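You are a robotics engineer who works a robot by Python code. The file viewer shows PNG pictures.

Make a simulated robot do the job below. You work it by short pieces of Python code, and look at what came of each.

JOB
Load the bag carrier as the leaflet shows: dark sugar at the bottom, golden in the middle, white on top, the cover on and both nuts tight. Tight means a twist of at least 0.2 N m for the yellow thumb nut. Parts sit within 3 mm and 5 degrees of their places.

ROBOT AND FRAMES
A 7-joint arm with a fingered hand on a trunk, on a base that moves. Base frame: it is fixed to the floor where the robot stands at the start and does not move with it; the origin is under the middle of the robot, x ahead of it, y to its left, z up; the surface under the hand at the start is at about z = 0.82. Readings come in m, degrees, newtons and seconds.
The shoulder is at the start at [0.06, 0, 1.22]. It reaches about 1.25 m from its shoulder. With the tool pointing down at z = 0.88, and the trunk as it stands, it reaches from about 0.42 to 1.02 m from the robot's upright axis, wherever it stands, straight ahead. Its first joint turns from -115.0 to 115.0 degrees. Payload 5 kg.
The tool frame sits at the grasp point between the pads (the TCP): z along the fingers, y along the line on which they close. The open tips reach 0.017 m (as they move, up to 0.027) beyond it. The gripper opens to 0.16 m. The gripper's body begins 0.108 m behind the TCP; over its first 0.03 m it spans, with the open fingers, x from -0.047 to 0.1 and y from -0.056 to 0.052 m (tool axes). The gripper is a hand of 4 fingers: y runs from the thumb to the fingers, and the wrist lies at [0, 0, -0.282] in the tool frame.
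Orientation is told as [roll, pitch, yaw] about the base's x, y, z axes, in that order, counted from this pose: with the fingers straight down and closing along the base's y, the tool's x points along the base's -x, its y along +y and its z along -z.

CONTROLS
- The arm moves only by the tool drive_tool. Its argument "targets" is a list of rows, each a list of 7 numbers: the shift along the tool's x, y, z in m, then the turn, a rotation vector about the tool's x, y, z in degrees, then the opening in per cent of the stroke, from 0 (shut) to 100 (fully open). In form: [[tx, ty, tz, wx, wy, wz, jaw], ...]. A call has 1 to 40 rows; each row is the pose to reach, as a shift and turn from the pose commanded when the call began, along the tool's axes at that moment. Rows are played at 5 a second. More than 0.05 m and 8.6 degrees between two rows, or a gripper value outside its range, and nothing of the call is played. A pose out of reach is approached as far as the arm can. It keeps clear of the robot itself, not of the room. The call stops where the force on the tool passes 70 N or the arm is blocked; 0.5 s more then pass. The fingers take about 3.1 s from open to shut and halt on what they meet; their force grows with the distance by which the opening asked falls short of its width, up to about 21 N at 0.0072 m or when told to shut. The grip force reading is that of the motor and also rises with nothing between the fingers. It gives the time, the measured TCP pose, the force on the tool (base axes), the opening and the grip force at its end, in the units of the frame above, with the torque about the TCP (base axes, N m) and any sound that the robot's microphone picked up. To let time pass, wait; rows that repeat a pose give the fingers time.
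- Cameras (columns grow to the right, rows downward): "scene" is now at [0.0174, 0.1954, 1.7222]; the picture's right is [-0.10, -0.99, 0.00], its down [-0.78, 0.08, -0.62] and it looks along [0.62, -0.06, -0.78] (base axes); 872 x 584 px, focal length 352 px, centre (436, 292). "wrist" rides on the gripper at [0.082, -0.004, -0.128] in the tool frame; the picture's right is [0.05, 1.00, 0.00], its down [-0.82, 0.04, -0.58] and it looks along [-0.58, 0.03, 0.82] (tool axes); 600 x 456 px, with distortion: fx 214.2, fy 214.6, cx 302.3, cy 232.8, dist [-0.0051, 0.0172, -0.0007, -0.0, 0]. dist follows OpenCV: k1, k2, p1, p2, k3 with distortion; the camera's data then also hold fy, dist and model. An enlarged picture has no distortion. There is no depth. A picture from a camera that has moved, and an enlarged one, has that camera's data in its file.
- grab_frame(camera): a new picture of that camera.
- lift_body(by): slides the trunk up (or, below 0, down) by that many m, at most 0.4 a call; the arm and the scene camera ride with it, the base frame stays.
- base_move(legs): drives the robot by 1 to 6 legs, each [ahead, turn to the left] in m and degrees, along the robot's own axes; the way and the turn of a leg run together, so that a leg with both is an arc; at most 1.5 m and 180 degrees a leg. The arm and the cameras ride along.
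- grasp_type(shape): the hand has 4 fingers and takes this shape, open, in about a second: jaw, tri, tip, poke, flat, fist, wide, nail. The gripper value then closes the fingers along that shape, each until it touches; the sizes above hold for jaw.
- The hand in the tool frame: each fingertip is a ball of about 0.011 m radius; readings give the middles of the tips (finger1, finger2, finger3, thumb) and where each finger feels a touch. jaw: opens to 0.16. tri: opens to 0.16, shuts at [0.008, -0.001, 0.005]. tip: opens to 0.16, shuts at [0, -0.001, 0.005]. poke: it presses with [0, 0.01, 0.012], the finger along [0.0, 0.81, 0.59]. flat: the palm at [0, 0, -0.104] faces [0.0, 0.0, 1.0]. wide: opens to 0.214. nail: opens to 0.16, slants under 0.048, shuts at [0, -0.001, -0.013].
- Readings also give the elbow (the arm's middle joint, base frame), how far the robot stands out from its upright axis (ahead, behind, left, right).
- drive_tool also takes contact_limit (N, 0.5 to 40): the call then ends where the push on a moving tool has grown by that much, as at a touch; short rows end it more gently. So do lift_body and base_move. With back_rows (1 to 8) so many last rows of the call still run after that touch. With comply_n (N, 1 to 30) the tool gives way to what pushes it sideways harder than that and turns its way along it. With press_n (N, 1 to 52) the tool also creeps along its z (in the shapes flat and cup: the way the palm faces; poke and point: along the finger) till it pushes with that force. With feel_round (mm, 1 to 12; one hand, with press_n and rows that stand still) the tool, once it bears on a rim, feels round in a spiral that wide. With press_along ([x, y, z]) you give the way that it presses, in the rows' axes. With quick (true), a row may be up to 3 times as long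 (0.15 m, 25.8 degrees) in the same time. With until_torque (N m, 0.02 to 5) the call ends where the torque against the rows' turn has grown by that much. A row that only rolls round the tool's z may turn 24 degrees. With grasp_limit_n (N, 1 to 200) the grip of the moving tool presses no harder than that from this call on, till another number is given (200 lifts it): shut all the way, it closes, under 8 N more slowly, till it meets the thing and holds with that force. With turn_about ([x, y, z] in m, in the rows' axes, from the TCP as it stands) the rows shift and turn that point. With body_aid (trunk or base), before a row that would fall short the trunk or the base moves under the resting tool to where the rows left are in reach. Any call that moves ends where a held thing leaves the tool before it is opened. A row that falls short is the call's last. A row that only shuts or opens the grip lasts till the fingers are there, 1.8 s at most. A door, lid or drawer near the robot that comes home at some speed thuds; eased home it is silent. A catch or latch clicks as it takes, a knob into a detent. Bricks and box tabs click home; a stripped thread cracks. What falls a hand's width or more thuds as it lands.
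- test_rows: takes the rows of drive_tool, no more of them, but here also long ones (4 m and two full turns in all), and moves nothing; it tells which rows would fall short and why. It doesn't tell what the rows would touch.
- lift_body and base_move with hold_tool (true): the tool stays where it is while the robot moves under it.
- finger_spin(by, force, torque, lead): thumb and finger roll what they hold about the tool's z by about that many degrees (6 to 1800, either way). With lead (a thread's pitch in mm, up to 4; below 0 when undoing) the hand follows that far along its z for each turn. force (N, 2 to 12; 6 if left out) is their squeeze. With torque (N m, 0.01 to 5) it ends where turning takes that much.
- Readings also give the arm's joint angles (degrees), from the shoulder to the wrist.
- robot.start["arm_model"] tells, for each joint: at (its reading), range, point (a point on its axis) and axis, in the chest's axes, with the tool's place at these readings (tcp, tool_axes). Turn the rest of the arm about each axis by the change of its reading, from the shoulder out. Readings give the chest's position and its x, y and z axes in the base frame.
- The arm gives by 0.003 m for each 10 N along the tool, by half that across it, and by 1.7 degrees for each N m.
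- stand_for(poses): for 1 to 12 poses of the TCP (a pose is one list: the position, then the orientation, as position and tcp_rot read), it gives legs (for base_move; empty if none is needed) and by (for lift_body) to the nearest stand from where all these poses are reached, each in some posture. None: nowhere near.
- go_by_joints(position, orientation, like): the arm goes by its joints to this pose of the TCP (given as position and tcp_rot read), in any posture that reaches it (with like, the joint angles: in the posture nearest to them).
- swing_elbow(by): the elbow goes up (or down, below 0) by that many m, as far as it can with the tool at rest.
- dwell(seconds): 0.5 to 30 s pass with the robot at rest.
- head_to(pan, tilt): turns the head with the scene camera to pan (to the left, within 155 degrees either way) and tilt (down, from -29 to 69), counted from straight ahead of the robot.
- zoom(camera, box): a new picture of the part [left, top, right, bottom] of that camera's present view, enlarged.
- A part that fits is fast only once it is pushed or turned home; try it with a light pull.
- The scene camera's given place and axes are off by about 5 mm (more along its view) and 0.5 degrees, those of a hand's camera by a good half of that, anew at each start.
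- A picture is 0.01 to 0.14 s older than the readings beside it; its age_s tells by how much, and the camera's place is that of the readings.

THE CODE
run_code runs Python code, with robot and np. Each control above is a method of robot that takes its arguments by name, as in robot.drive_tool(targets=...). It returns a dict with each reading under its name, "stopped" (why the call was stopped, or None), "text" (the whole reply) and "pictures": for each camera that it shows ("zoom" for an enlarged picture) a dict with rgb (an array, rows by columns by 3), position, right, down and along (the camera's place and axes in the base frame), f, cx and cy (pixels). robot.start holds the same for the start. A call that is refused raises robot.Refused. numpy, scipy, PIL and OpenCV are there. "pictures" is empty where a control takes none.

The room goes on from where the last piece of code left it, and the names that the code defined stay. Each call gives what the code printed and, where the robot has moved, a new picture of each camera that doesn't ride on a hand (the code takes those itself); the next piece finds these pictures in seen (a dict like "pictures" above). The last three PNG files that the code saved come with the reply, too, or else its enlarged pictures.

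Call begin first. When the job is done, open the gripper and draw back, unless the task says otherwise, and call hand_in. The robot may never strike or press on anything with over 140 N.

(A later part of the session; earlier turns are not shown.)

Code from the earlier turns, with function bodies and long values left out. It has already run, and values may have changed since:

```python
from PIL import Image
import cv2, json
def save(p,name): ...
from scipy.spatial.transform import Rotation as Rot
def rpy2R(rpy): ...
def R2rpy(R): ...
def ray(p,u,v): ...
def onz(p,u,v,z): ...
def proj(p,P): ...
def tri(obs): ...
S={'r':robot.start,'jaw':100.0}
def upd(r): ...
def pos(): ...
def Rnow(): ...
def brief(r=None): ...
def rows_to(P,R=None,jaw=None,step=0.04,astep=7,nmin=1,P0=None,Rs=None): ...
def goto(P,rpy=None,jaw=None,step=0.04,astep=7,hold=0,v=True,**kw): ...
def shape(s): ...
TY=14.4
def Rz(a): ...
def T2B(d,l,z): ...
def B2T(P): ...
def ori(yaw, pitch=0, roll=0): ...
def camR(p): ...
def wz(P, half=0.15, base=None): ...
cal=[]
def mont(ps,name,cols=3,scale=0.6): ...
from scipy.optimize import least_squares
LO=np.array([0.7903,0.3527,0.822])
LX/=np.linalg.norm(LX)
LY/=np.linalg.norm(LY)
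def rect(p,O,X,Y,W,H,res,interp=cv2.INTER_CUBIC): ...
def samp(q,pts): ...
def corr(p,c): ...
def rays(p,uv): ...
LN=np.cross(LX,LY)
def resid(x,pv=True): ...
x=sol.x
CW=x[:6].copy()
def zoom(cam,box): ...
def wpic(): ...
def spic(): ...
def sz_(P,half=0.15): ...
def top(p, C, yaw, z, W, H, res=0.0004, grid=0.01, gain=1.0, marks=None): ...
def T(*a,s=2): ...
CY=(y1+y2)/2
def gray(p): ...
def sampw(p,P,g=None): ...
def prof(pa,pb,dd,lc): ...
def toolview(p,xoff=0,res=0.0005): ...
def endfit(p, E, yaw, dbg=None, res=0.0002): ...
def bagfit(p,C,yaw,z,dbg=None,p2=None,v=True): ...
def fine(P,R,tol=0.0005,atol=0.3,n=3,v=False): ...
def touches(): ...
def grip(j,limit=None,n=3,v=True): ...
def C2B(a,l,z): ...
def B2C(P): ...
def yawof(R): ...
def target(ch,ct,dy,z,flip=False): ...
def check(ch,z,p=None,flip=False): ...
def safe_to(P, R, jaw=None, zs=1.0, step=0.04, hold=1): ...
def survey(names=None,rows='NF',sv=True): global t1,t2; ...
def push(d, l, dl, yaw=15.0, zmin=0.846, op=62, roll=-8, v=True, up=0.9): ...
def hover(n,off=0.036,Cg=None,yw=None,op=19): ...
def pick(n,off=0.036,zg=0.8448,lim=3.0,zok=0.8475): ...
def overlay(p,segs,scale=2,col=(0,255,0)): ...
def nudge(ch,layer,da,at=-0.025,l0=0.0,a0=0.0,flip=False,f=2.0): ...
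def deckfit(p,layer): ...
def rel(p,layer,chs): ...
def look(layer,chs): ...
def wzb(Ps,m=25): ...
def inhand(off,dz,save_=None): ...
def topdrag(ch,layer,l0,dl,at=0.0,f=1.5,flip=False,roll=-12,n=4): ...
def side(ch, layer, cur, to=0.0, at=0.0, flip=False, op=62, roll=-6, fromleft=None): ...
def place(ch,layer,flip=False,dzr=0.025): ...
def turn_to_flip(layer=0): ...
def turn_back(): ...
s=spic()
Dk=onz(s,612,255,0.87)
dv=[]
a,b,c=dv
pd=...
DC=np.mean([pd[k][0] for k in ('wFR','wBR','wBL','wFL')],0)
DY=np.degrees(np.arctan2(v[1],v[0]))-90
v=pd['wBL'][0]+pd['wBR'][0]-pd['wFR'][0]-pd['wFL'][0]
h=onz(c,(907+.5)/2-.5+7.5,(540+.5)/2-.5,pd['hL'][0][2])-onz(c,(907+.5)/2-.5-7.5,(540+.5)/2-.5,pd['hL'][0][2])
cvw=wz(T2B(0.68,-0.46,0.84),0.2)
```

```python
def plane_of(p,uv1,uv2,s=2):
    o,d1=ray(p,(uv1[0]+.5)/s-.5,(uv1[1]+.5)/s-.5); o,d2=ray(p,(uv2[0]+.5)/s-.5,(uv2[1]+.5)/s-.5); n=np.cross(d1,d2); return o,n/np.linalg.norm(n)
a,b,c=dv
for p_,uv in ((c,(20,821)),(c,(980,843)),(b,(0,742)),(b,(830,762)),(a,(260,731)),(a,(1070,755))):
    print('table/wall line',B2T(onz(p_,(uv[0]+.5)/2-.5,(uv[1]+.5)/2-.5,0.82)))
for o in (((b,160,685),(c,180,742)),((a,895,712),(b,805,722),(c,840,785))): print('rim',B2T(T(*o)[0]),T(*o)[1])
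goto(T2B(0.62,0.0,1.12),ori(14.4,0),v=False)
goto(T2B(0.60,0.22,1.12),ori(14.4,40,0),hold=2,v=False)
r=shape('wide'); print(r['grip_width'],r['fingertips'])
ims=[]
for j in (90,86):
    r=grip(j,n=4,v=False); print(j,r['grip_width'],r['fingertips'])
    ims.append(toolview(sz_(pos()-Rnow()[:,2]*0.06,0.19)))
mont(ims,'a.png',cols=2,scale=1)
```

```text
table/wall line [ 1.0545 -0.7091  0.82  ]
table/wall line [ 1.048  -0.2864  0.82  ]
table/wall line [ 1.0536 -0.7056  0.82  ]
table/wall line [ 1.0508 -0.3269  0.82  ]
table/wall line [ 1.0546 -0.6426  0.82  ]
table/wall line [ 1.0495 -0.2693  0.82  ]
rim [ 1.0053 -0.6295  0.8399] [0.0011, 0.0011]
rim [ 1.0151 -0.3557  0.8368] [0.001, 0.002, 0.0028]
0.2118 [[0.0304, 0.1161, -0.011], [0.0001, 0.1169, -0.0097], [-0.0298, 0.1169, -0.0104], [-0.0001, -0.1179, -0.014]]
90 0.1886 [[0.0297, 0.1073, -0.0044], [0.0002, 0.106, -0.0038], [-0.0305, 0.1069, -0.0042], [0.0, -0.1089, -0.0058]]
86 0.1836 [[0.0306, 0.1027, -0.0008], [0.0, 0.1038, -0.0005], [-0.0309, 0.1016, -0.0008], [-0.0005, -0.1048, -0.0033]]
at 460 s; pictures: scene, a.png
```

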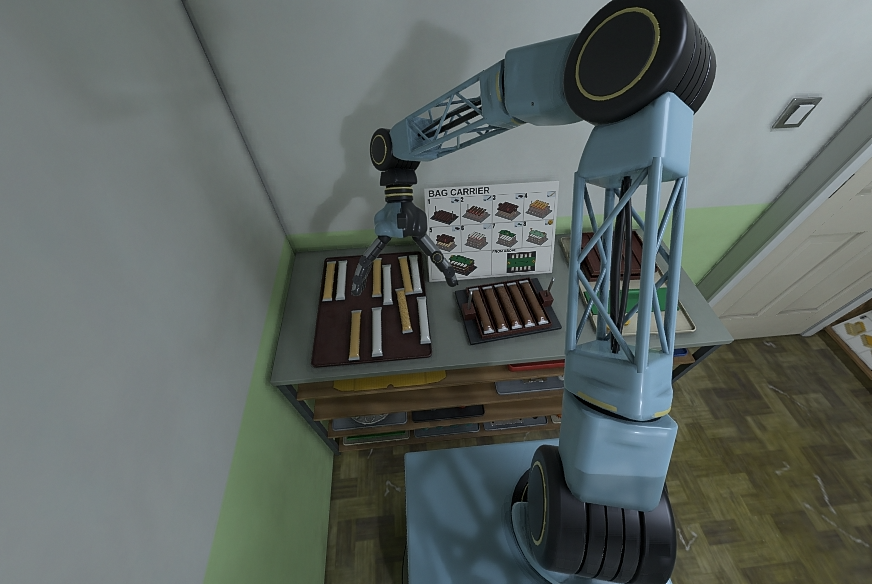

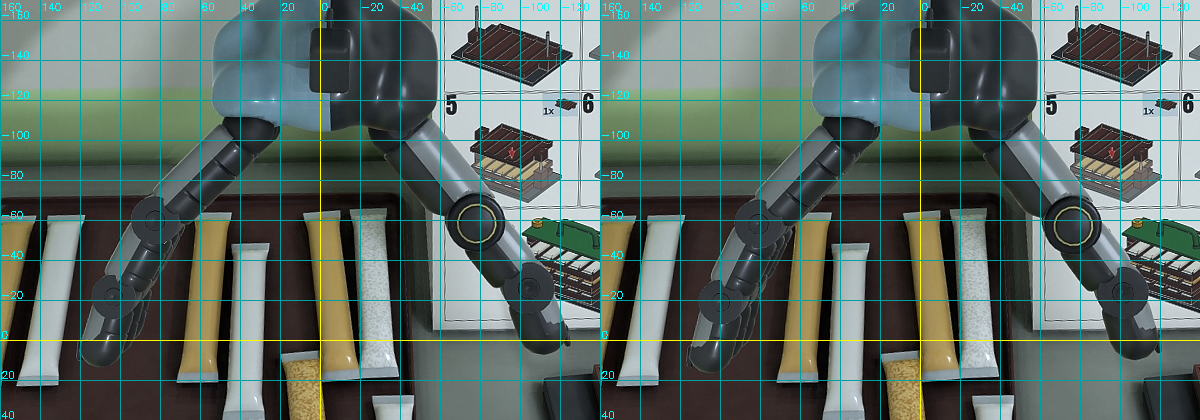

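```python
n_=LN+x[12]*LX+x[13]*LY; o_=LO+LN*x[14]
for z in (0.82,0.87,0.93,1.0,1.1):
    t=((o_-T2B(0,-0.08,z))@n_)/(Rz(TY)[:,0]@n_); print('leaflet d at z',z,round(t,4))
goto(T2B(0.62,0.1,1.10),ori(14.4,0),jaw=95,v=False)
goto(T2B(0.68,-0.25,1.08),ori(-77.3),v=False)
Rg=ori(DY-90)
print(robot.test_rows(targets=rows_to([DC[0],DC[1],1.0],Rg)+rows_to([DC[0],DC[1],0.865],Rg)[-1:])['text'])
goto([DC[0],DC[1],1.0],Rg,hold=3); print(S['r']['joint angles'])
pw=wz([DC[0],DC[1],0.876],0.2); save(pw,'a.png')
```

```text
leaflet d at z 0.82 0.8534
leaflet d at z 0.87 0.8822
leaflet d at z 0.93 0.9168
leaflet d at z 1.0 0.9572
leaflet d at z 1.1 1.0149
every row is in reach
fingertips at the last pose, as now bent (base frame): [[1.094, -0.198, 0.875], [1.101, -0.227, 0.875], [1.107, -0.257, 0.876], [0.881, -0.277, 0.878]]
t 467.5 pos [0.9921, -0.2496, 1.0026] rot [0.0, -0.1, -77.2] F [-0.4, -0.6, -0.3] T [-0.01, 0.0, 0.0] w 0.2024 ff 0.0 stop None
    {'mean force': [0.57, -0.34, 0.34], "joints allow a turn about the tool's z of": [220.0, -160.0]}
[38.8, 62.2, 14.1, 51.2, -13.6, 67.8, -25.3]
at 468 s; pictures: scene, a.png
```

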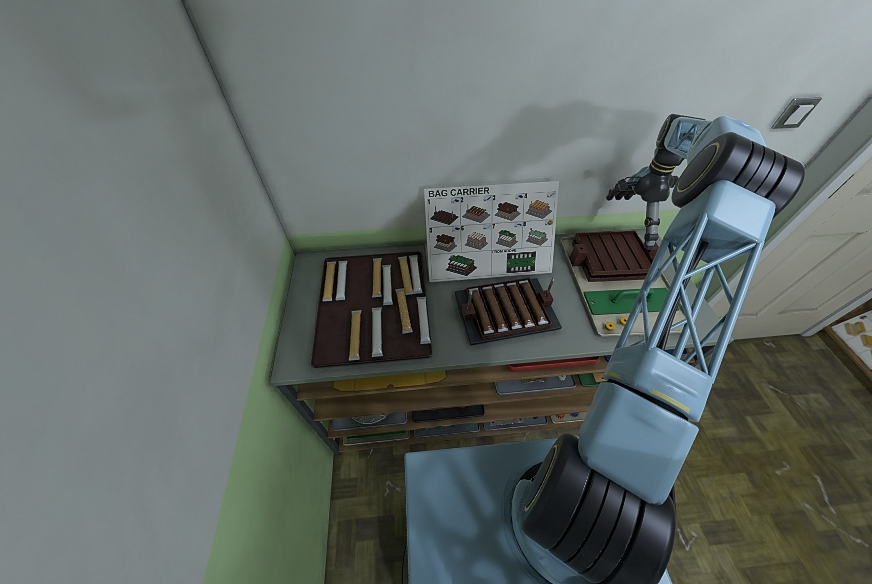

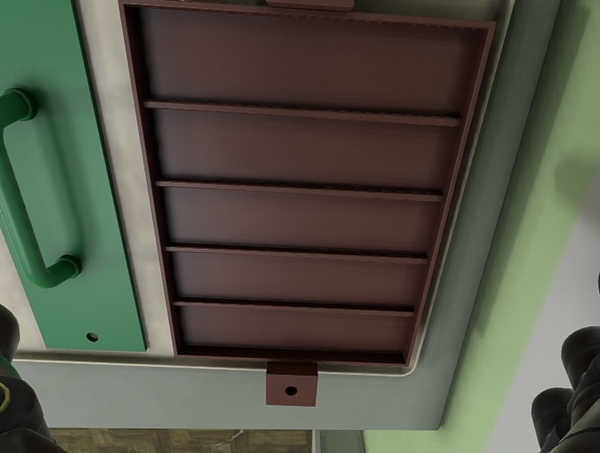

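```python
goto([DC[0],DC[1],0.90],Rg,step=0.015,hold=2,contact_limit=4); fine([DC[0],DC[1],0.90],Rg,tol=0.001,atol=0.5,n=2,v=True)
r=goto([DC[0],DC[1],0.865],Rg,step=0.004,contact_limit=3)
if not r['stopped']:
    r=upd(robot.dwell(seconds=1.0)); F0=np.array(r['mean force']); print(F0)
    grip(84,8,n=3); r=grip(70,18,n=3)
    save(wpic(),'a.png')
```

```text
t 472.3 pos [0.9926, -0.2535, 0.8988] rot [0.0, -0.1, -77.6] F [0.2, -0.6, 0.2] T [-0.01, -0.01, 0.01] w 0.2024 ff 0.1 stop None
    {'mean force': [-0.23, -0.13, 0.32], "joints allow a turn about the tool's z of": [220.0, -160.0]}
t 473.8 pos [0.9914, -0.252, 0.8977] rot [0.1, 0.0, -77.1] F [0.1, 0.1, 0.1] T [-0.01, 0.02, 0.04] w 0.2024 ff 0.1 stop None
    {'mean force': [-0.11, 0.06, 0.48], "joints allow a turn about the tool's z of": [220.0, -160.0]}
t 476.0 pos [0.9903, -0.251, 0.8656] rot [-0.1, -0.1, -77.6] F [-0.2, 0.0, -0.1] T [-0.02, -0.02, 0.03] w 0.2024 ff 0.1 stop None
    {"joints allow a turn about the tool's z of": [220.0, -160.0]}
[ 0.06  0.35 -0.08]
t 478.2 pos [0.9911, -0.2519, 0.8676] rot [-0.1, -0.1, -77.6] F [1.1, 0.3, 1.9] T [-0.01, 0.04, -0.05] w 0.1863 ff 7.9 stop None
    {'mean force': [-0.28, 0.11, 0.71], 'touch': [[0.0303, 0.0931, -0.0082], [0.0002, 0.0931, -0.0087], [-0.0296, 0.0933, -0.0094], [0.0, -0.0928, -0.0088]], "joints allow a turn about the tool's z of": [220.0, -160.0]}
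    tips [[0.03, 0.1044, -0.0021], [0.0, 0.104, -0.0013], [-0.0295, 0.1041, -0.0015], [0.0003, -0.1055, -0.0046]]
t 479.1 pos [0.9912, -0.2519, 0.868] rot [-0.1, -0.1, -77.6] F [0.7, 0.2, 3.5] T [-0.03, 0.04, -0.06] w 0.1855 ff 18.3 stop None
    {'mean force': [0.62, 0.25, 2.93], 'touch': [[0.0295, 0.093, -0.0085], [-0.0003, 0.093, -0.0091], [-0.0303, 0.093, -0.0087], [-0.0004, -0.0926, -0.0082]], "joints allow a turn about the tool's z of": [220.0, -160.0]}
    tips [[0.0299, 0.1026, -0.0009], [0.0002, 0.1037, -0.002], [-0.0304, 0.1033, -0.0009], [-0.0002, -0.1047, -0.0033]]
at 479 s; pictures: scene, a.png
```

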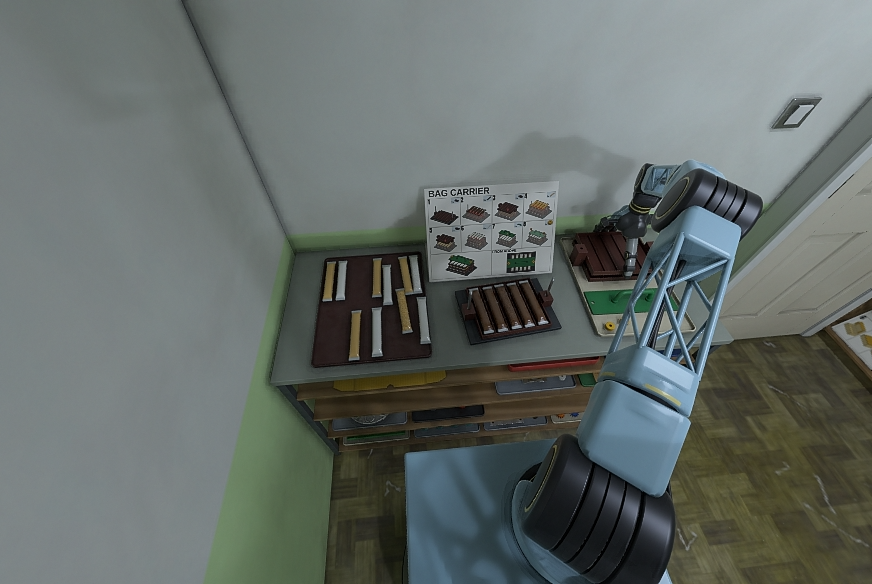

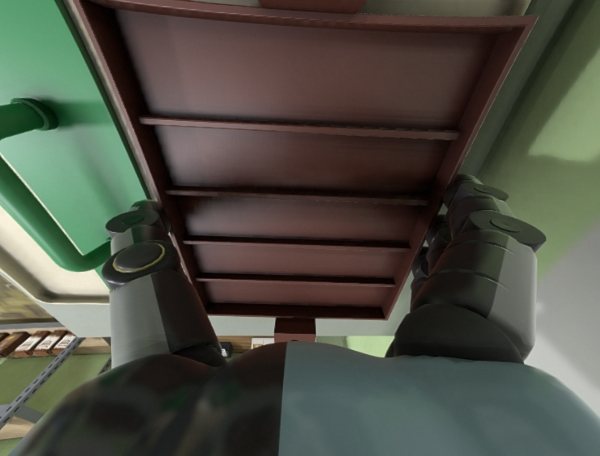

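```python
P=pos(); goto(P+[0,0,0.012],step=0.003,hold=3); r=upd(robot.dwell(seconds=1.0)); brief(r)
save(wpic(),'a.png'); save(sz_([DC[0],DC[1],0.88],0.2),'b.png')
```

```text
t 480.9 pos [0.9916, -0.2519, 0.8772] rot [-0.1, -0.1, -77.6] F [-0.3, 0.0, -2.4] T [-0.03, -0.01, 0.03] w 0.1855 ff 17.8 stop None
    {'mean force': [-0.03, 0.47, -2.14], 'touch': [[0.0296, 0.092, -0.0086], [0.0004, 0.0934, -0.008], [-0.0306, 0.0929, -0.0078], [0.0003, -0.0933, -0.0082]], "joints allow a turn about the tool's z of": [220.0, -160.0]}
t 481.9 pos [0.9916, -0.2519, 0.8772] rot [-0.1, -0.1, -77.6] F [0.3, -0.4, -2.5] T [0.02, 0.02, -0.02] w 0.1855 ff 17.9 stop None
    {'mean force': [0.03, 0.09, -1.95], 'touch': [[0.0301, 0.0929, -0.0097], [0.0007, 0.093, -0.0081], [-0.0306, 0.0921, -0.0085], [-0.0001, -0.0934, -0.0081]]}
at 482 s; pictures: scene, a.png, b.png
```

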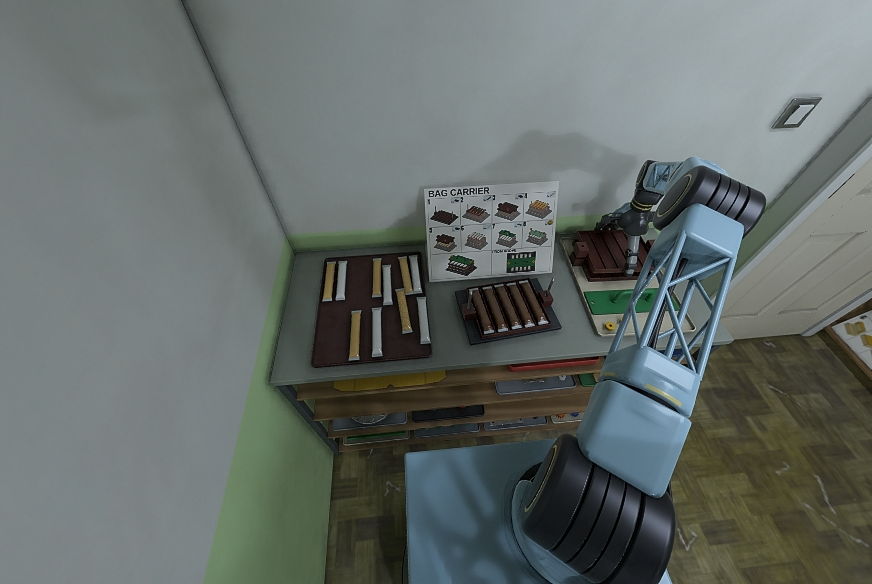

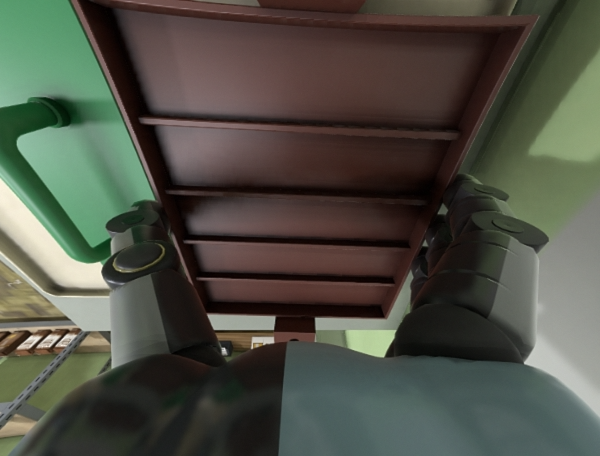

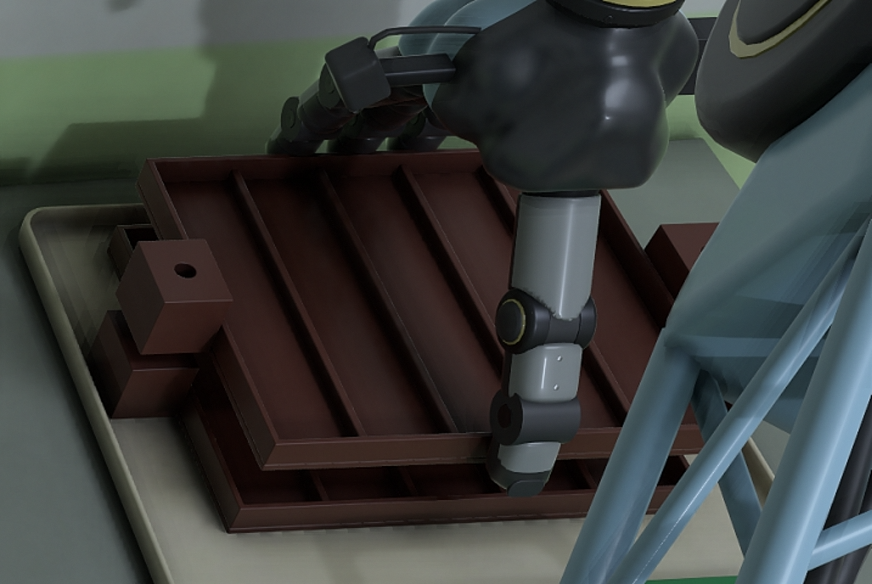

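```python
goto([*pos()[:2],1.0],step=0.015,v=False)
goto(T2B(0.74,-0.42,1.005),step=0.02,v=False)
goto(C2B(0,0,1.005),ori(CY-90),step=0.02,hold=3); print(S['r']['joint angles'])
za=zoom('wrist',[50,0,350,228]); zb=zoom('wrist',[270,0,570,228]); zc=zoom('wrist',[180,190,420,372])
up2=lambda p,n: Image.fromarray(cv2.resize(np.clip(p['rgb']*1.3,0,255).astype(np.uint8),None,fx=2,fy=2,interpolation=cv2.INTER_CUBIC)).save(n)
up2(za,'a.png');up2(zb,'b.png');up2(zc,'c.png')
```

```text
t 490.3 pos [0.719, 0.1009, 1.007] rot [0.2, 0.2, -69.2] F [-1.1, 0.9, -2.6] T [0.01, -0.01, -0.05] w 0.1889 ff 17.8 stop None
    {'mean force': [-0.18, 0.58, -2.62], 'touch': [[0.0303, 0.0935, -0.0085], [0.0, 0.0935, -0.0087], [-0.0306, 0.0925, -0.0088], [-0.0001, -0.0933, -0.0083]], "joints allow a turn about the tool's z of": [240.0, -210.0]}
[23.0, 30.1, 17.9, 115.1, -14.3, 36.8, -2.1]
at 490 s; pictures: scene, a.png, b.png, c.png
```

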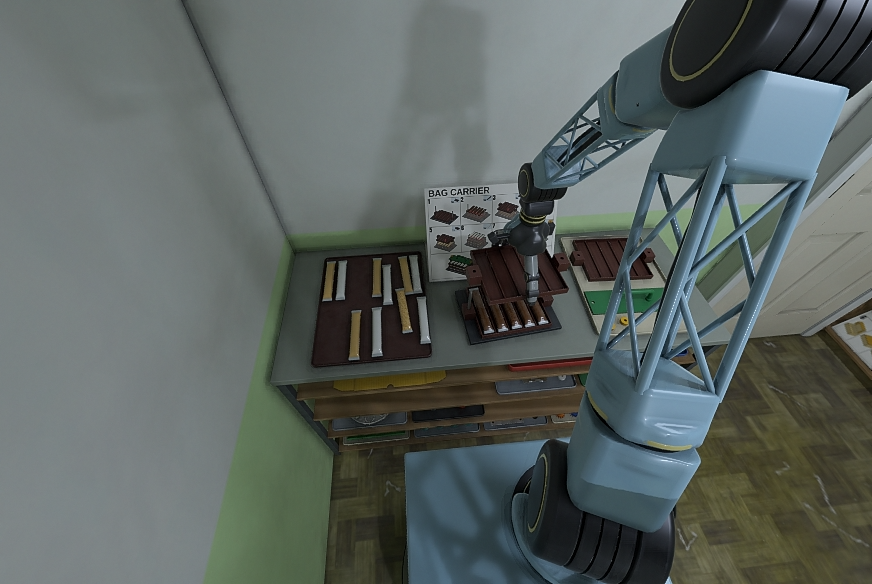

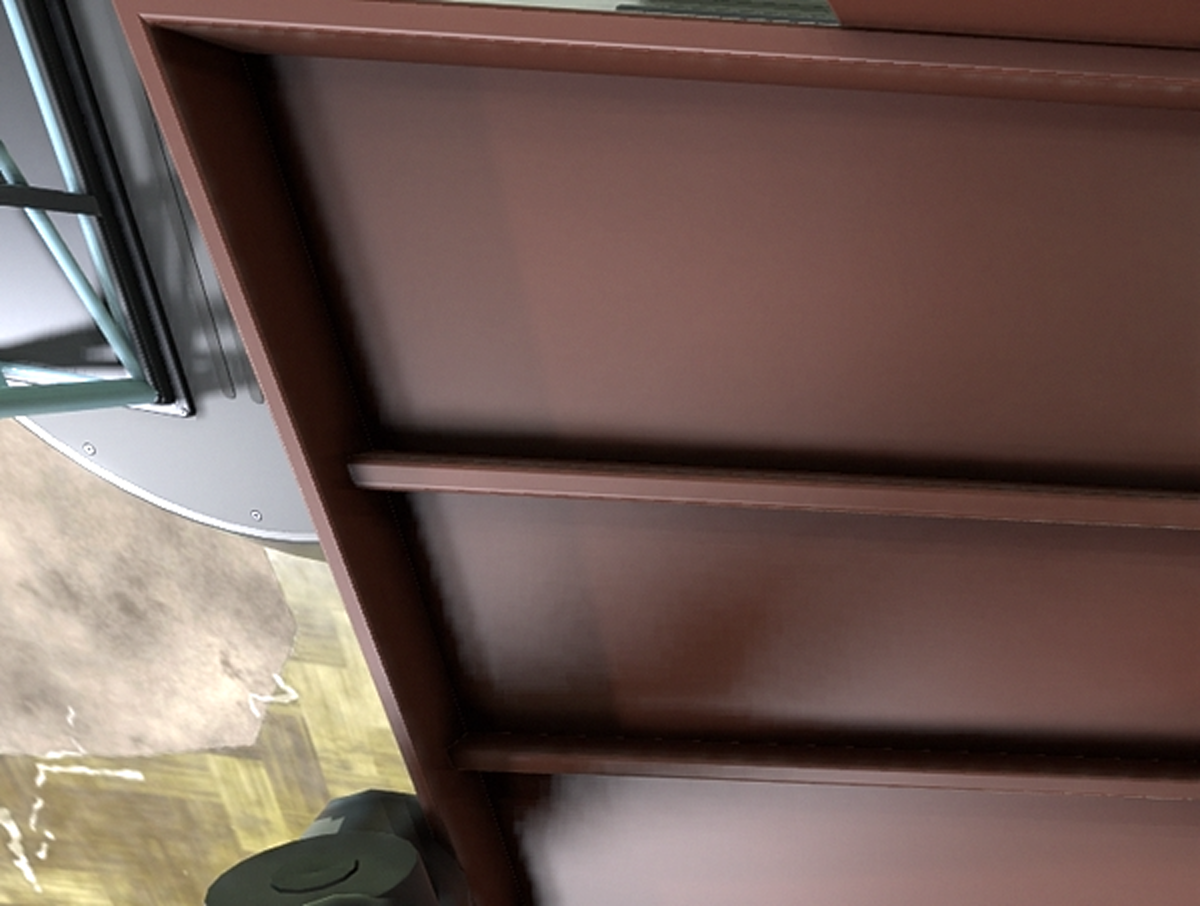

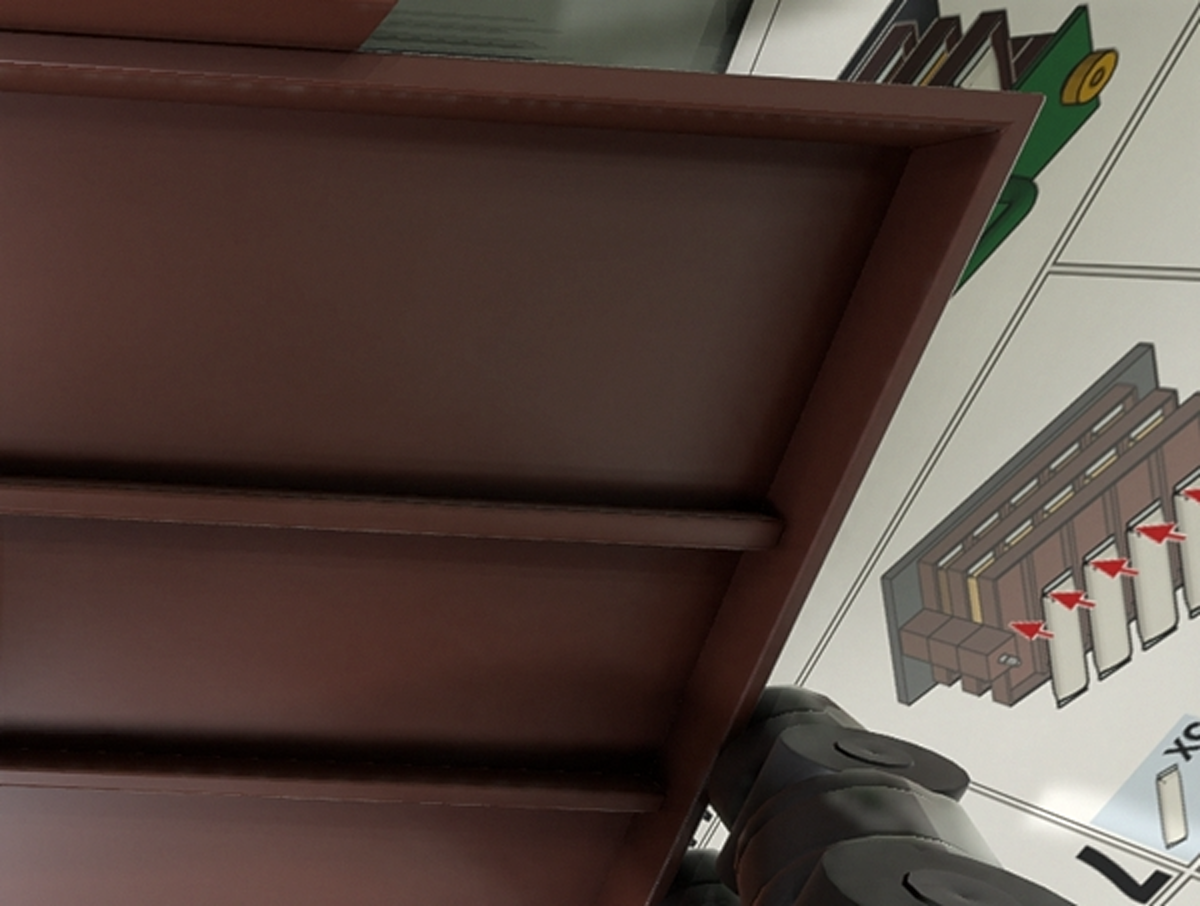

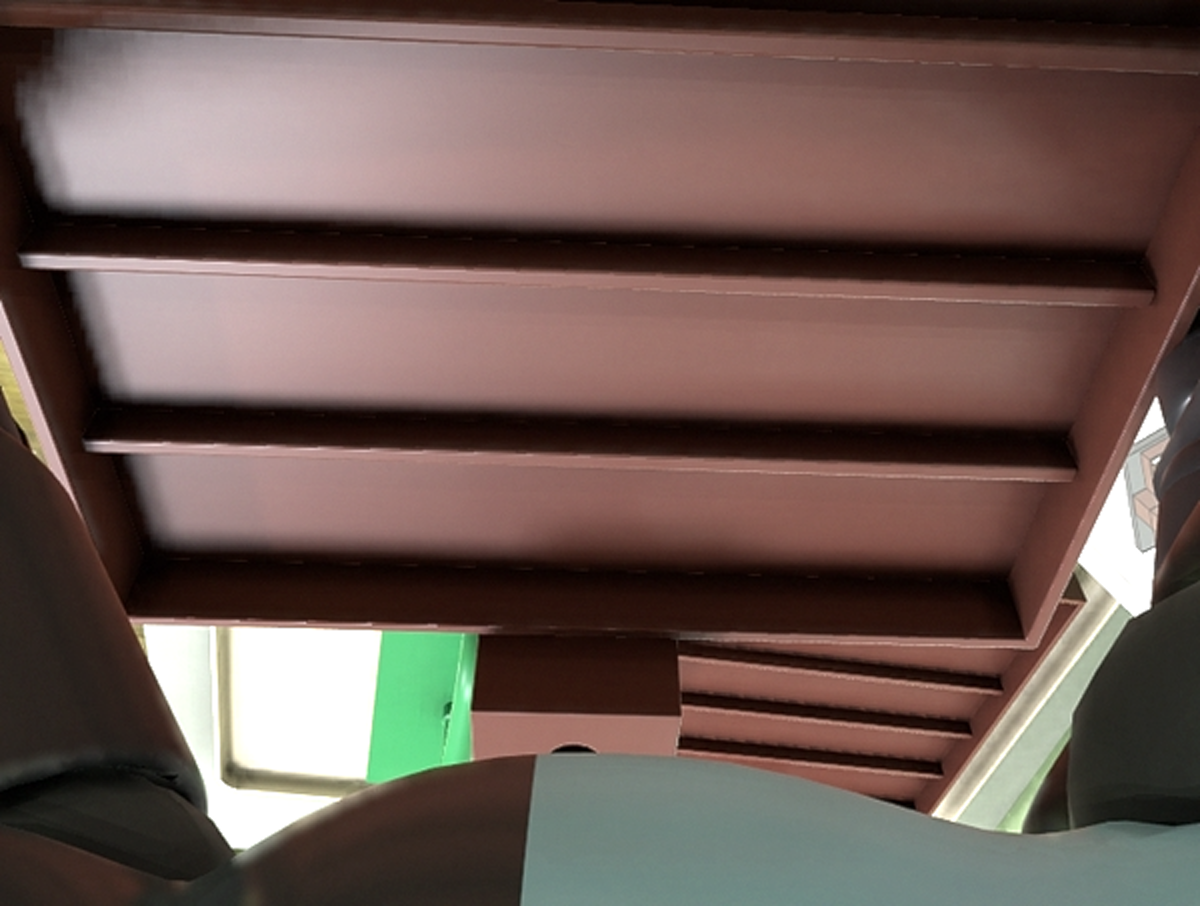

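```python
def pnp(obs,P0,Ry,fixtilt=False):
    def f(x):
        R=Rot.from_rotvec(x[3:]).as_matrix()@Ry; out=[]
        for p,M,uv in obs:
            q=proj(p,P0+x[:3]+R@(np.array(M)/1000))[0]; out+=list(q-(np.array(uv)+.5)/2+.5)
        return np.array(out)
    s=least_squares(f,np.zeros(6),x_scale=0.001); print('res',np.round(s.fun,1))
    return P0+s.x[:3],Rot.from_rotvec(s.x[3:]).as_matrix()@Ry
ob=[(za,(-89,104,0),(141,16)),(za,(-19.5,107.3,0),(840,26)),(zb,(89,104,0),(1012,125)),(zb,(92,107,0),(1044,97)),(zb,(19.5,107.3,0),(359,52)),
(zc,(92,-107,0),(1036,648)),(zc,(89,-104,0),(1025,640)),(zc,(-19.5,-107.5,16.3),(472,710)),(zc,(19.5,-107.5,16.3),(680,716)),
(za,(-89,61.2,-4.6),(355,486)),(zb,(89,61.2,-4.6),(778,548)),(zc,(-89,-22.4,-4.6),(22,266)),(zc,(89,-22.4,-4.6),(1152,305)),(zc,(-89,-64.2,-4.6),(87,450)),(zc,(89,-64.2,-4.6),(1074,481))]
Pd,Rd=pnp(ob,pos()+[0,0,0.008],Rz(CY))
DT=(Rnow().T@(Pd-pos()),Rnow().T@Rd)
print('deck in tool',DT[0]*1000,Rot.from_matrix(DT[1]@(ori(-90).T@np.eye(3)).T).as_rotvec(degrees=True))
def holes(zoff=-0.0178):
    P=pos()+Rnow()@DT[0]; R=Rnow()@DT[1]
    return [B2C(P+R@np.array([0,s*0.1232,zoff])) for s in (1,-1)]
print(holes())
sa=sz_(C2B(0,0.123,0.98),0.07); sb=sz_(C2B(0,-0.123,0.98),0.07)
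def marks(p,Ps,scale=1,gain=1.5):
    im=np.ascontiguousarray(np.clip(p['rgb']*gain,0,255).astype(np.uint8))
    for q in proj(p,np.array(Ps)): cv2.drawMarker(im,(int(round(q[0])),int(round(q[1]))),(0,255,0),cv2.MARKER_CROSS,9,1)
    return im
Ps=[Pd+Rd@np.array([0,s*0.1232,0.0163]) for s in (1,-1)]+[C2B(0,s*0.123,0.951) for s in (1,-1)]
Image.fromarray(marks(sa,Ps)).save('a.png'); Image.fromarray(marks(sb,Ps)).save('b.png')
```

```text
res [ 4.5  3.6 -0.  -2.7 -4.2  2.8  2.8 -1.7  0.2 -3.1 -0.9 -2.3 -0.8 -2.9
 -0.2 -1.  -0.2 -1.3 -4.2 -0.6  3.   0.6 -1.8  2.   0.7  2.7 -1.4  1.7
  0.4  1.7]
deck in tool [-2.2617  1.91   -7.7855] [-0.169   0.7979 -0.1805]
[array([0.0035, 0.1201, 0.9991]), array([ 0.0034, -0.1263,  0.9948])]
at 490 s; pictures: a.png, b.png
```

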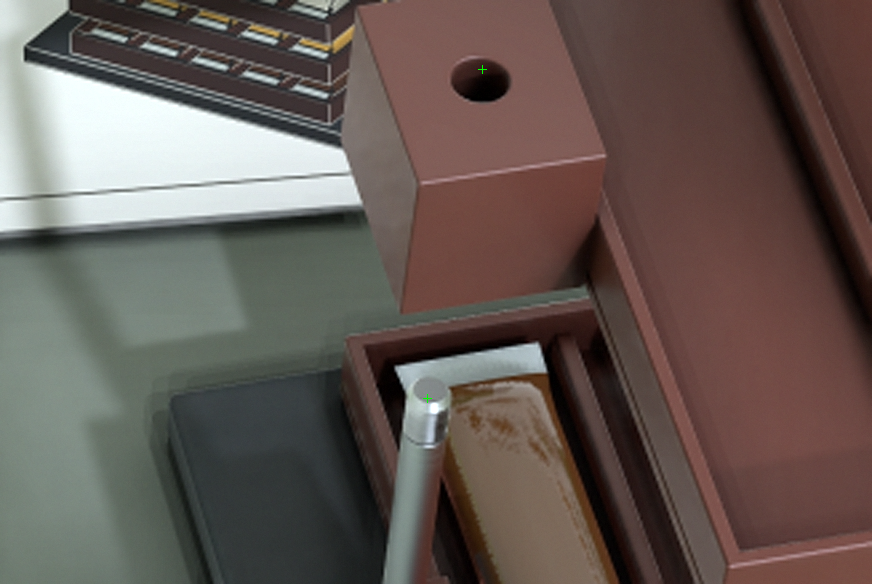

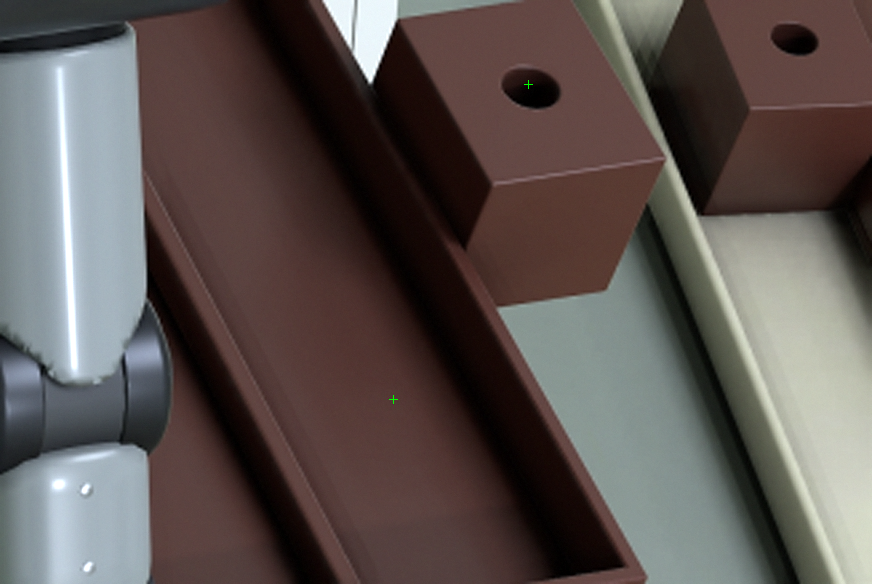

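```python
def model(g):
    ai,li,dt,dz,bw,bl,bh=g
    return [(-ai,li,0),(-bw,bl,0),(ai,li,0),(92,107,0),(bw,bl,0),(92,-107,0),(ai,-li,0),(-bw,-bl,bh),(bw,-bl,bh),
     (-ai,62.7-dt,dz),(ai,62.7-dt,dz),(-ai,-20.9-dt,dz),(ai,-20.9-dt,dz),(-ai,-62.7-dt,dz),(ai,-62.7-dt,dz)]
g0=np.array([89.6,104.6,1.5,-4.6,19.5,107.3,16.3])
def f(x):
    R=Rot.from_rotvec(x[3:6]).as_matrix()@Rz(CY); out=[]
    for (p,_,uv),M in zip(ob,model(g0+x[6:]*1000)):
        out+=list(proj(p,pos()+[0,0,0.008]+x[:3]+R@(np.array(M)/1000))[0]-(np.array(uv)+.5)/2+.5)
    return np.array(out+list(x[6:]/0.001))
s=least_squares(f,np.zeros(13),x_scale=0.001); print(np.round(s.fun,1)); print(g0+s.x[6:]*1000)
Pd=pos()+[0,0,0.008]+s.x[:3]; Rd=Rot.from_rotvec(s.x[3:6]).as_matrix()@Rz(CY)
DT=(Rnow().T@(Pd-pos()),Rnow().T@Rd); print(DT[0]*1000,Rot.from_matrix(DT[1]@ori(-90)).as_rotvec(degrees=True)); print(holes())
print({k:za[k] for k in ('f','cx','cy')},za['rgb'].shape,{k:zb[k] for k in ('f','cx','cy')},{k:zc[k] for k in ('f','cx','cy')})
print(Rnow().T@(za['position']-pos()))
```

```text
[ 0.8  0.1  0.1  0.3 -0.8 -0.7  1.   0.5 -0.1 -0.3 -0.3 -0.5  0.6  0.3
 -0.   0.3  0.3 -0.2 -1.   0.3 -0.1  0.6 -0.4  0.1 -0.1  0.2 -0.6 -0.4
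  0.3 -0.8 -0.1  0.3  0.1 -2.   0.  -0.  -0.3]
[ 89.5305 104.9018   1.6051  -6.628   19.5355 107.2671  16.0228]
[-2.6204  1.9809 -8.0533] [-0.1305  0.5722 -0.2148]
[array([0.0035, 0.1197, 0.9989]), array([ 0.0035, -0.1267,  0.9956])]
{'f': 434.8, 'cx': 501.7, 'cy': 462.3} (453, 600, 3) {'f': 434.2, 'cx': 69.2, 'cy': 462.1} {'f': 534.3, 'cx': 305.6, 'cy': 106.4}
[ 0.0815 -0.0006 -0.1331]
at 490 s; pictures: none, as the robot has not moved
```

```python
for i in range(4):
    r=upd(robot.dwell(seconds=0.5)); w=robot.grab_frame(camera='wrist')['pictures']['wrist']
    print(r['position'],r['tcp_rot'],w['position'],Rnow().T@(w['position']-pos()), r['chest position'])
print(Rnow().T@camR(w))
print(Rnow().T@(za['position']-pos()))
```

```text
[0.7191, 0.1008, 1.0069] [0.2, 0.4, -69.2] [0.6881 0.1744 1.1351] [ 0.0807 -0.0024 -0.1276] [0.0785, 0.0212, 1.2215]
[0.7191, 0.1008, 1.0069] [0.2, 0.4, -69.2] [0.6881 0.1744 1.1351] [ 0.0807 -0.0024 -0.1276] [0.0785, 0.0212, 1.2215]
[0.7191, 0.1008, 1.0069] [0.2, 0.4, -69.2] [0.6881 0.1744 1.1351] [ 0.0807 -0.0024 -0.1276] [0.0785, 0.0212, 1.2215]
[0.7191, 0.1008, 1.0069] [0.2, 0.4, -69.2] [0.6881 0.1744 1.1351] [ 0.0807 -0.0024 -0.1276] [0.0785, 0.0212, 1.2215]
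[[ 0.0506 -0.8153 -0.5768]
 [ 0.9987  0.0414  0.0291]
 [ 0.     -0.5777  0.8163]]
[ 0.0821 -0.0006 -0.1329]
at 492 s; pictures: scene
```

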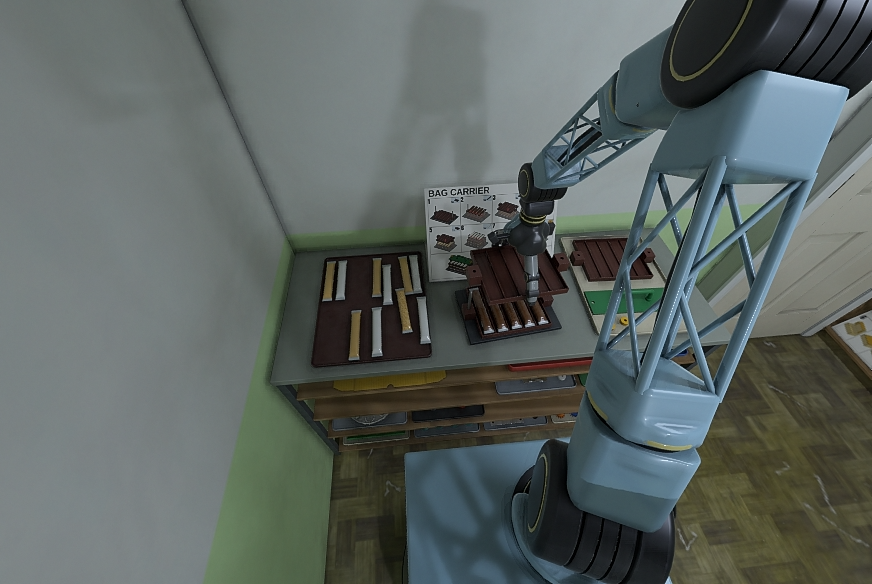

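```python
print(np.array([c[0]['R'].T@(c[0]['position']-c[0]['tcp']) for c in cal])*1000)
b=spic(); u,v=proj(b,Pd+Rd@np.array([0,0.1232,0.016]))[0]; box=[int(u-30),int(v-20),int(u+30),int(v+20)]
def holepix(p):
    g=cv2.GaussianBlur(p['rgb'][...,0].astype(np.float32),(0,0),2); u0,v0=proj(p,Pd+Rd@np.array([0,0.1232,0.016]))[0]
    m=np.zeros_like(g,bool); m[int(v0-70):int(v0+70),int(u0-70):int(u0+70)]=True
    th=np.median(g[m])*0.7; mm=(g<th)&m; n,lab,st,ce=cv2.connectedComponentsWithStats(mm.astype(np.uint8)); k=1+np.argmax(st[1:,4]); return ce[k]
cum=np.zeros(3); R_=Rnow(); P_=pos(); rec=[]
for st in [(0,0,0),(2,0,0),(-2,0,0),(-2,0,0),(2,0,0),(0,2,0),(0,-2,0),(0,-2,0),(0,2,0),(0,0,-3),(0,0,3)]:
    st=np.array(st)/1000; cum+=st
    r=upd(robot.drive_tool(targets=[[*map(float,st),0,0,0,70]]*3))
    w=robot.grab_frame(camera='wrist')['pictures']['wrist']; p=zoom('scene',box); h=holepix(p)
    Ph=onz(p,*h,Pd[2]+0.016+(-cum[2]))
    rec.append(np.r_[cum,R_.T@(pos()-P_),R_.T@(w['position']-P_)-[0.082,-0.004,-0.128],(R_.T@(Ph-P_))[:2]-[0.123,0]]*1000)
    print(np.round(rec[-1],1),r['tcp_rot'],np.round(h,1),p['position'])
```

```text
[[  80.5815   -4.2229 -128.1821]
 [  80.9817   -5.0825 -128.165 ]
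 [  80.2443   -3.7302 -127.0922]
 [  81.6943   -3.6868 -127.2293]
 [  81.6368   -3.3638 -127.2235]
 [  81.9569   -3.9816 -127.9343]
 [  81.27     -3.8439 -125.6972]
 [  81.1829   -4.2587 -128.5345]
 [  81.4624   -5.4088 -127.844 ]]
[ 0.   0.   0.   0.   0.   0.  -1.3  1.6  0.4 -2.1  0.6] [0.2, 0.4, -69.2] [440.9 311.1] [0.0543 0.2144 1.7247]
[ 2.   0.   0.   2.4 -1.   0.8  1.6 -1.3  0.5 -0.   0.3] [0.2, 0.4, -69.2] [429.5 313.8] [0.0543 0.2143 1.7247]
[ 0.   0.   0.   0.5 -1.1 -0.1 -0.9 -0.6  1.  -1.3 -0. ] [0.2, 0.4, -69.2] [437.2 314.5] [0.0542 0.2144 1.7247]
[-2.   0.   0.  -1.8 -1.3  0.7 -2.1 -1.2  0.6 -2.8 -1. ] [0.2, 0.4, -69.2] [447.9 317.2] [0.0541 0.2146 1.7247]
[ 0.   0.   0.  -1.2 -0.5  1.4 -0.8 -0.7  0.9 -1.5 -0.5] [0.2, 0.4, -69.2] [439.  315.9] [0.0542 0.2144 1.7247]
[ 0.   2.   0.  -0.9  0.1  0.7 -1.1  2.2  2.1 -1.9  1.4] [0.2, 0.4, -69.2] [438.3 308.3] [0.0543 0.2144 1.7247]
[ 0.   0.   0.   0.7  0.2  0.4 -1.7 -0.8  0.6 -1.6  0.3] [0.2, 0.4, -69.2] [438.5 312.9] [0.0543 0.2144 1.7247]
[ 0.  -2.   0.  -0.9 -2.3  0.7 -2.3 -2.1  0.7 -2.2 -1.5] [0.2, 0.4, -69.2] [445.1 319.6] [0.0544 0.2145 1.7247]
[ 0.   0.   0.   0.5 -1.6 -0.6  0.1 -0.4  0.5 -1.4 -0.2] [0.2, 0.4, -69.2] [438.4 314.9] [0.0542 0.2144 1.7247]
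[ 0.   0.  -3.  -0.   1.  -2.1 -0.6 -1.1 -0.4 -1.2 -0.7] [0.2, 0.4, -69.2] [439.4 305.9] [0.0544 0.2144 1.7247]
[ 0.   0.   0.  -0.2 -0.8  0.7 -0.2 -0.4  1.4 -1.2 -0.2] [0.2, 0.4, -69.2] [437.2 315. ] [0.0541 0.2144 1.7247]
at 500 s; pictures: scene, 565_zoom.png, 568_zoom.png, 571_zoom.png
```

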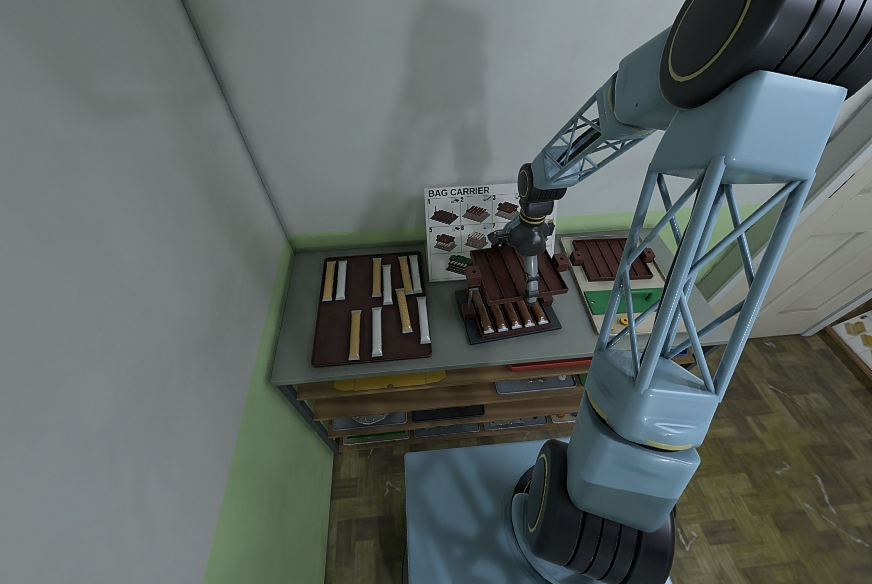

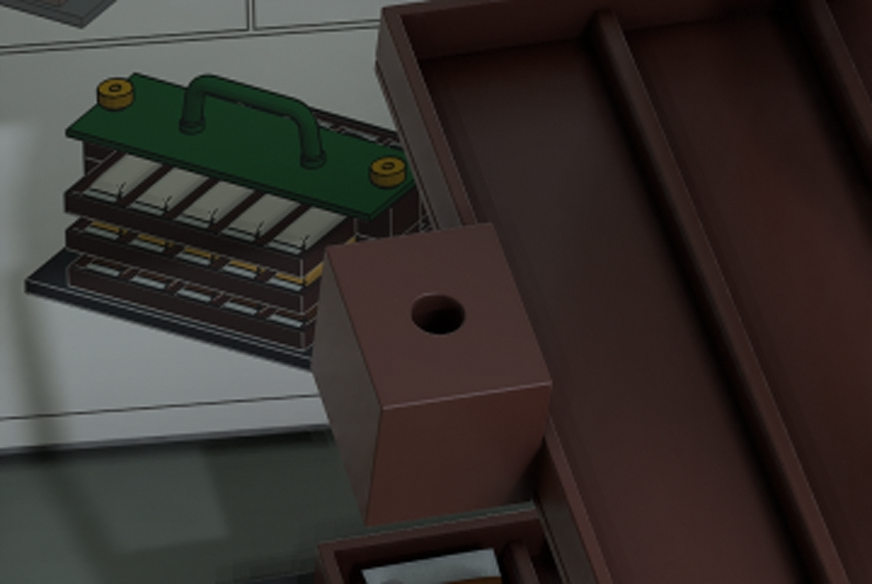

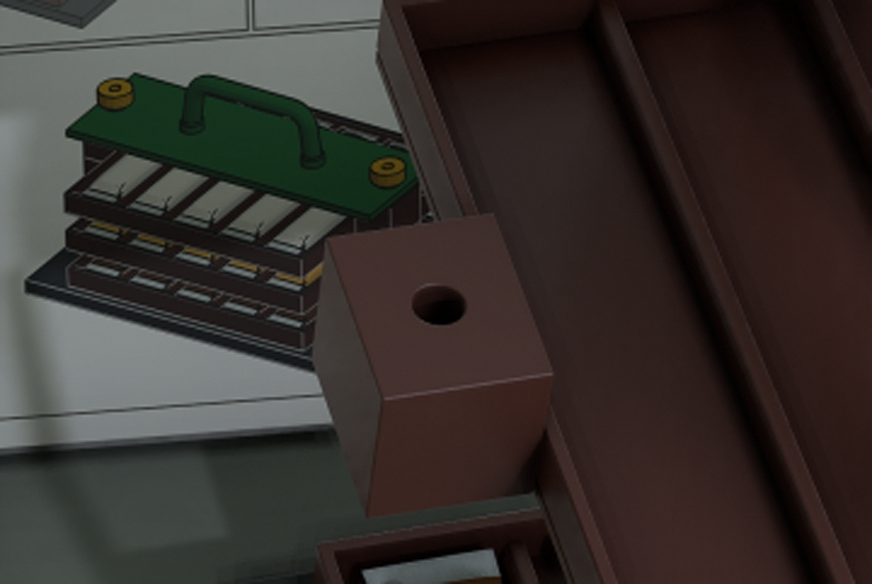

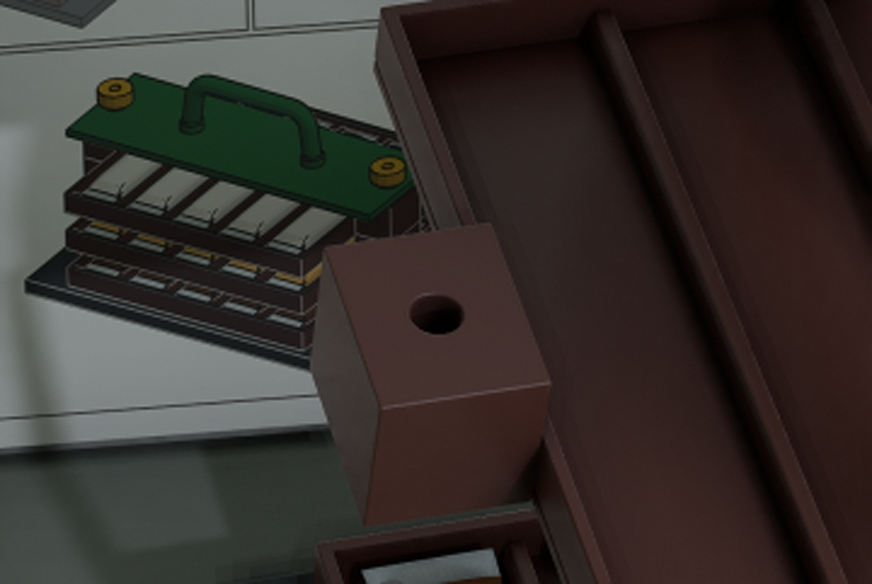

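```python
MNT=np.array([0.0815,-0.0041,-0.1278])
RCM=np.mean([c[0]['R'].T@camR(c[0]) for c in cal],0); u_,_,vt=np.linalg.svd(RCM); RCM=u_@vt
MNTc=MNT+RCM@CW[:3]; RCMc=RCM@Rot.from_rotvec(CW[3:]).as_matrix()
def intool(p):
    q=dict(p); q['position']=MNTc; q['right'],q['down'],q['along']=RCMc.T; return q
def campos():
    w=robot.grab_frame(camera='wrist')['pictures']['wrist']; R=camR(w)@RCM.T
    return w['position']-R@MNT,R
K={}
def kinit():
    Pc,R=campos(); K.update(P=(pos()+Pc)/2,R=R,var=0.47**2)
def kmove(P,R=None,step=0.004,hold=2,astep=3,**kw):
    R=K['R'] if R is None else R
    rows=rows_to(P,R,step=step,astep=astep,P0=K['P'],Rs=K['R']); rows+=[rows[-1]]*hold
    r=upd(robot.drive_tool(targets=rows,**kw))
    if r['stopped'] or 'press_n' in kw or 'comply_n' in kw: kinit(); return r
    dist=np.linalg.norm(np.array(P)-K['P'])*1000+np.degrees(Rot.from_matrix(K['R'].T@R).magnitude())*2
    v=K['var']+0.2**2+(0.008*dist)**2; Pc,Rm=campos(); g=v/(v+0.47**2)
    K.update(P=np.array(P)+g*((pos()+Pc)/2-np.array(P)),R=Rm,var=(1-g)*v); return r
def deck_in_tool(ob):
    R00=ori(-90).T
    def f(x):
        R=Rot.from_rotvec(x[3:6]).as_matrix()@R00; out=[]
        for (p,_,uv),M in zip(ob,model(g0+x[6:]*1000)):
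            if uv is not None: out+=list(proj(intool(p),x[:3]+R@(np.array(M)/1000))[0]-(np.array(uv)+.5)/2+.5)
        return np.array(out+list(x[6:]/0.001))
    s=least_squares(f,np.r_[0,0,-0.008,np.zeros(10)],x_scale=0.001); print('rms %.2f'%np.sqrt(np.mean(s.fun**2)),s.x[:3]*1000,np.degrees(s.x[3:6]))
    return s.x[:3],Rot.from_rotvec(s.x[3:6]).as_matrix()@R00
DT=deck_in_tool(ob)
def holes(zoff=-0.0178):
    P=K['P']+K['R']@DT[0]; R=K['R']@DT[1]
    return np.array([B2C(P+R@np.array([0,s*0.1232,zoff])) for s in (1,-1)])*1000
def dpose(zb,a=0.0004,l=-0.0004,zoff=-0.0178):
    R=Rz(CY)@DT[1].T; return C2B(a,l,zb-zoff)-R@DT[0],R
kinit(); print(holes())
kmove(*dpose(0.975),step=0.008); print(holes())
kmove(*dpose(0.962)); print(holes())
kmove(*dpose(0.957)); print(holes(),S['r']['tcp_rot'])
def scheck(top=0.0163):
    P=K['P']+K['R']@DT[0]; R=K['R']@DT[1]; ims=[]
    Ps=[P+R@np.array([0,s*0.1232,top]) for s in (1,-1)]+[C2B(0.0004,s*0.123-0.0004,z) for s in (1,-1) for z in (0.868,0.90,0.93)]
    for s in (1,-1): ims.append(marks(sz_(C2B(0,s*0.123,0.94),0.085),Ps))
    Image.fromarray(ims[0]).save('a.png'); Image.fromarray(ims[1]).save('b.png')
scheck()
```

```text
rms 0.55 [-1.7377  0.2292 -8.1929] [-0.106   0.4454 -0.2427]
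[[   0.9757  120.4065  998.1238]
 [   1.6643 -125.9535  994.649 ]]
[[   0.5484  123.4086  975.2946]
 [   0.3611 -122.9765  976.1745]]
[[   0.7136  122.4321  961.8241]
 [   0.4637 -123.9768  962.1539]]
[[   0.2891  122.187   956.3421]
 [   0.0052 -124.2028  957.0338]] [0.0, -0.5, -69.3]
at 503 s; pictures: scene, a.png, b.png
```

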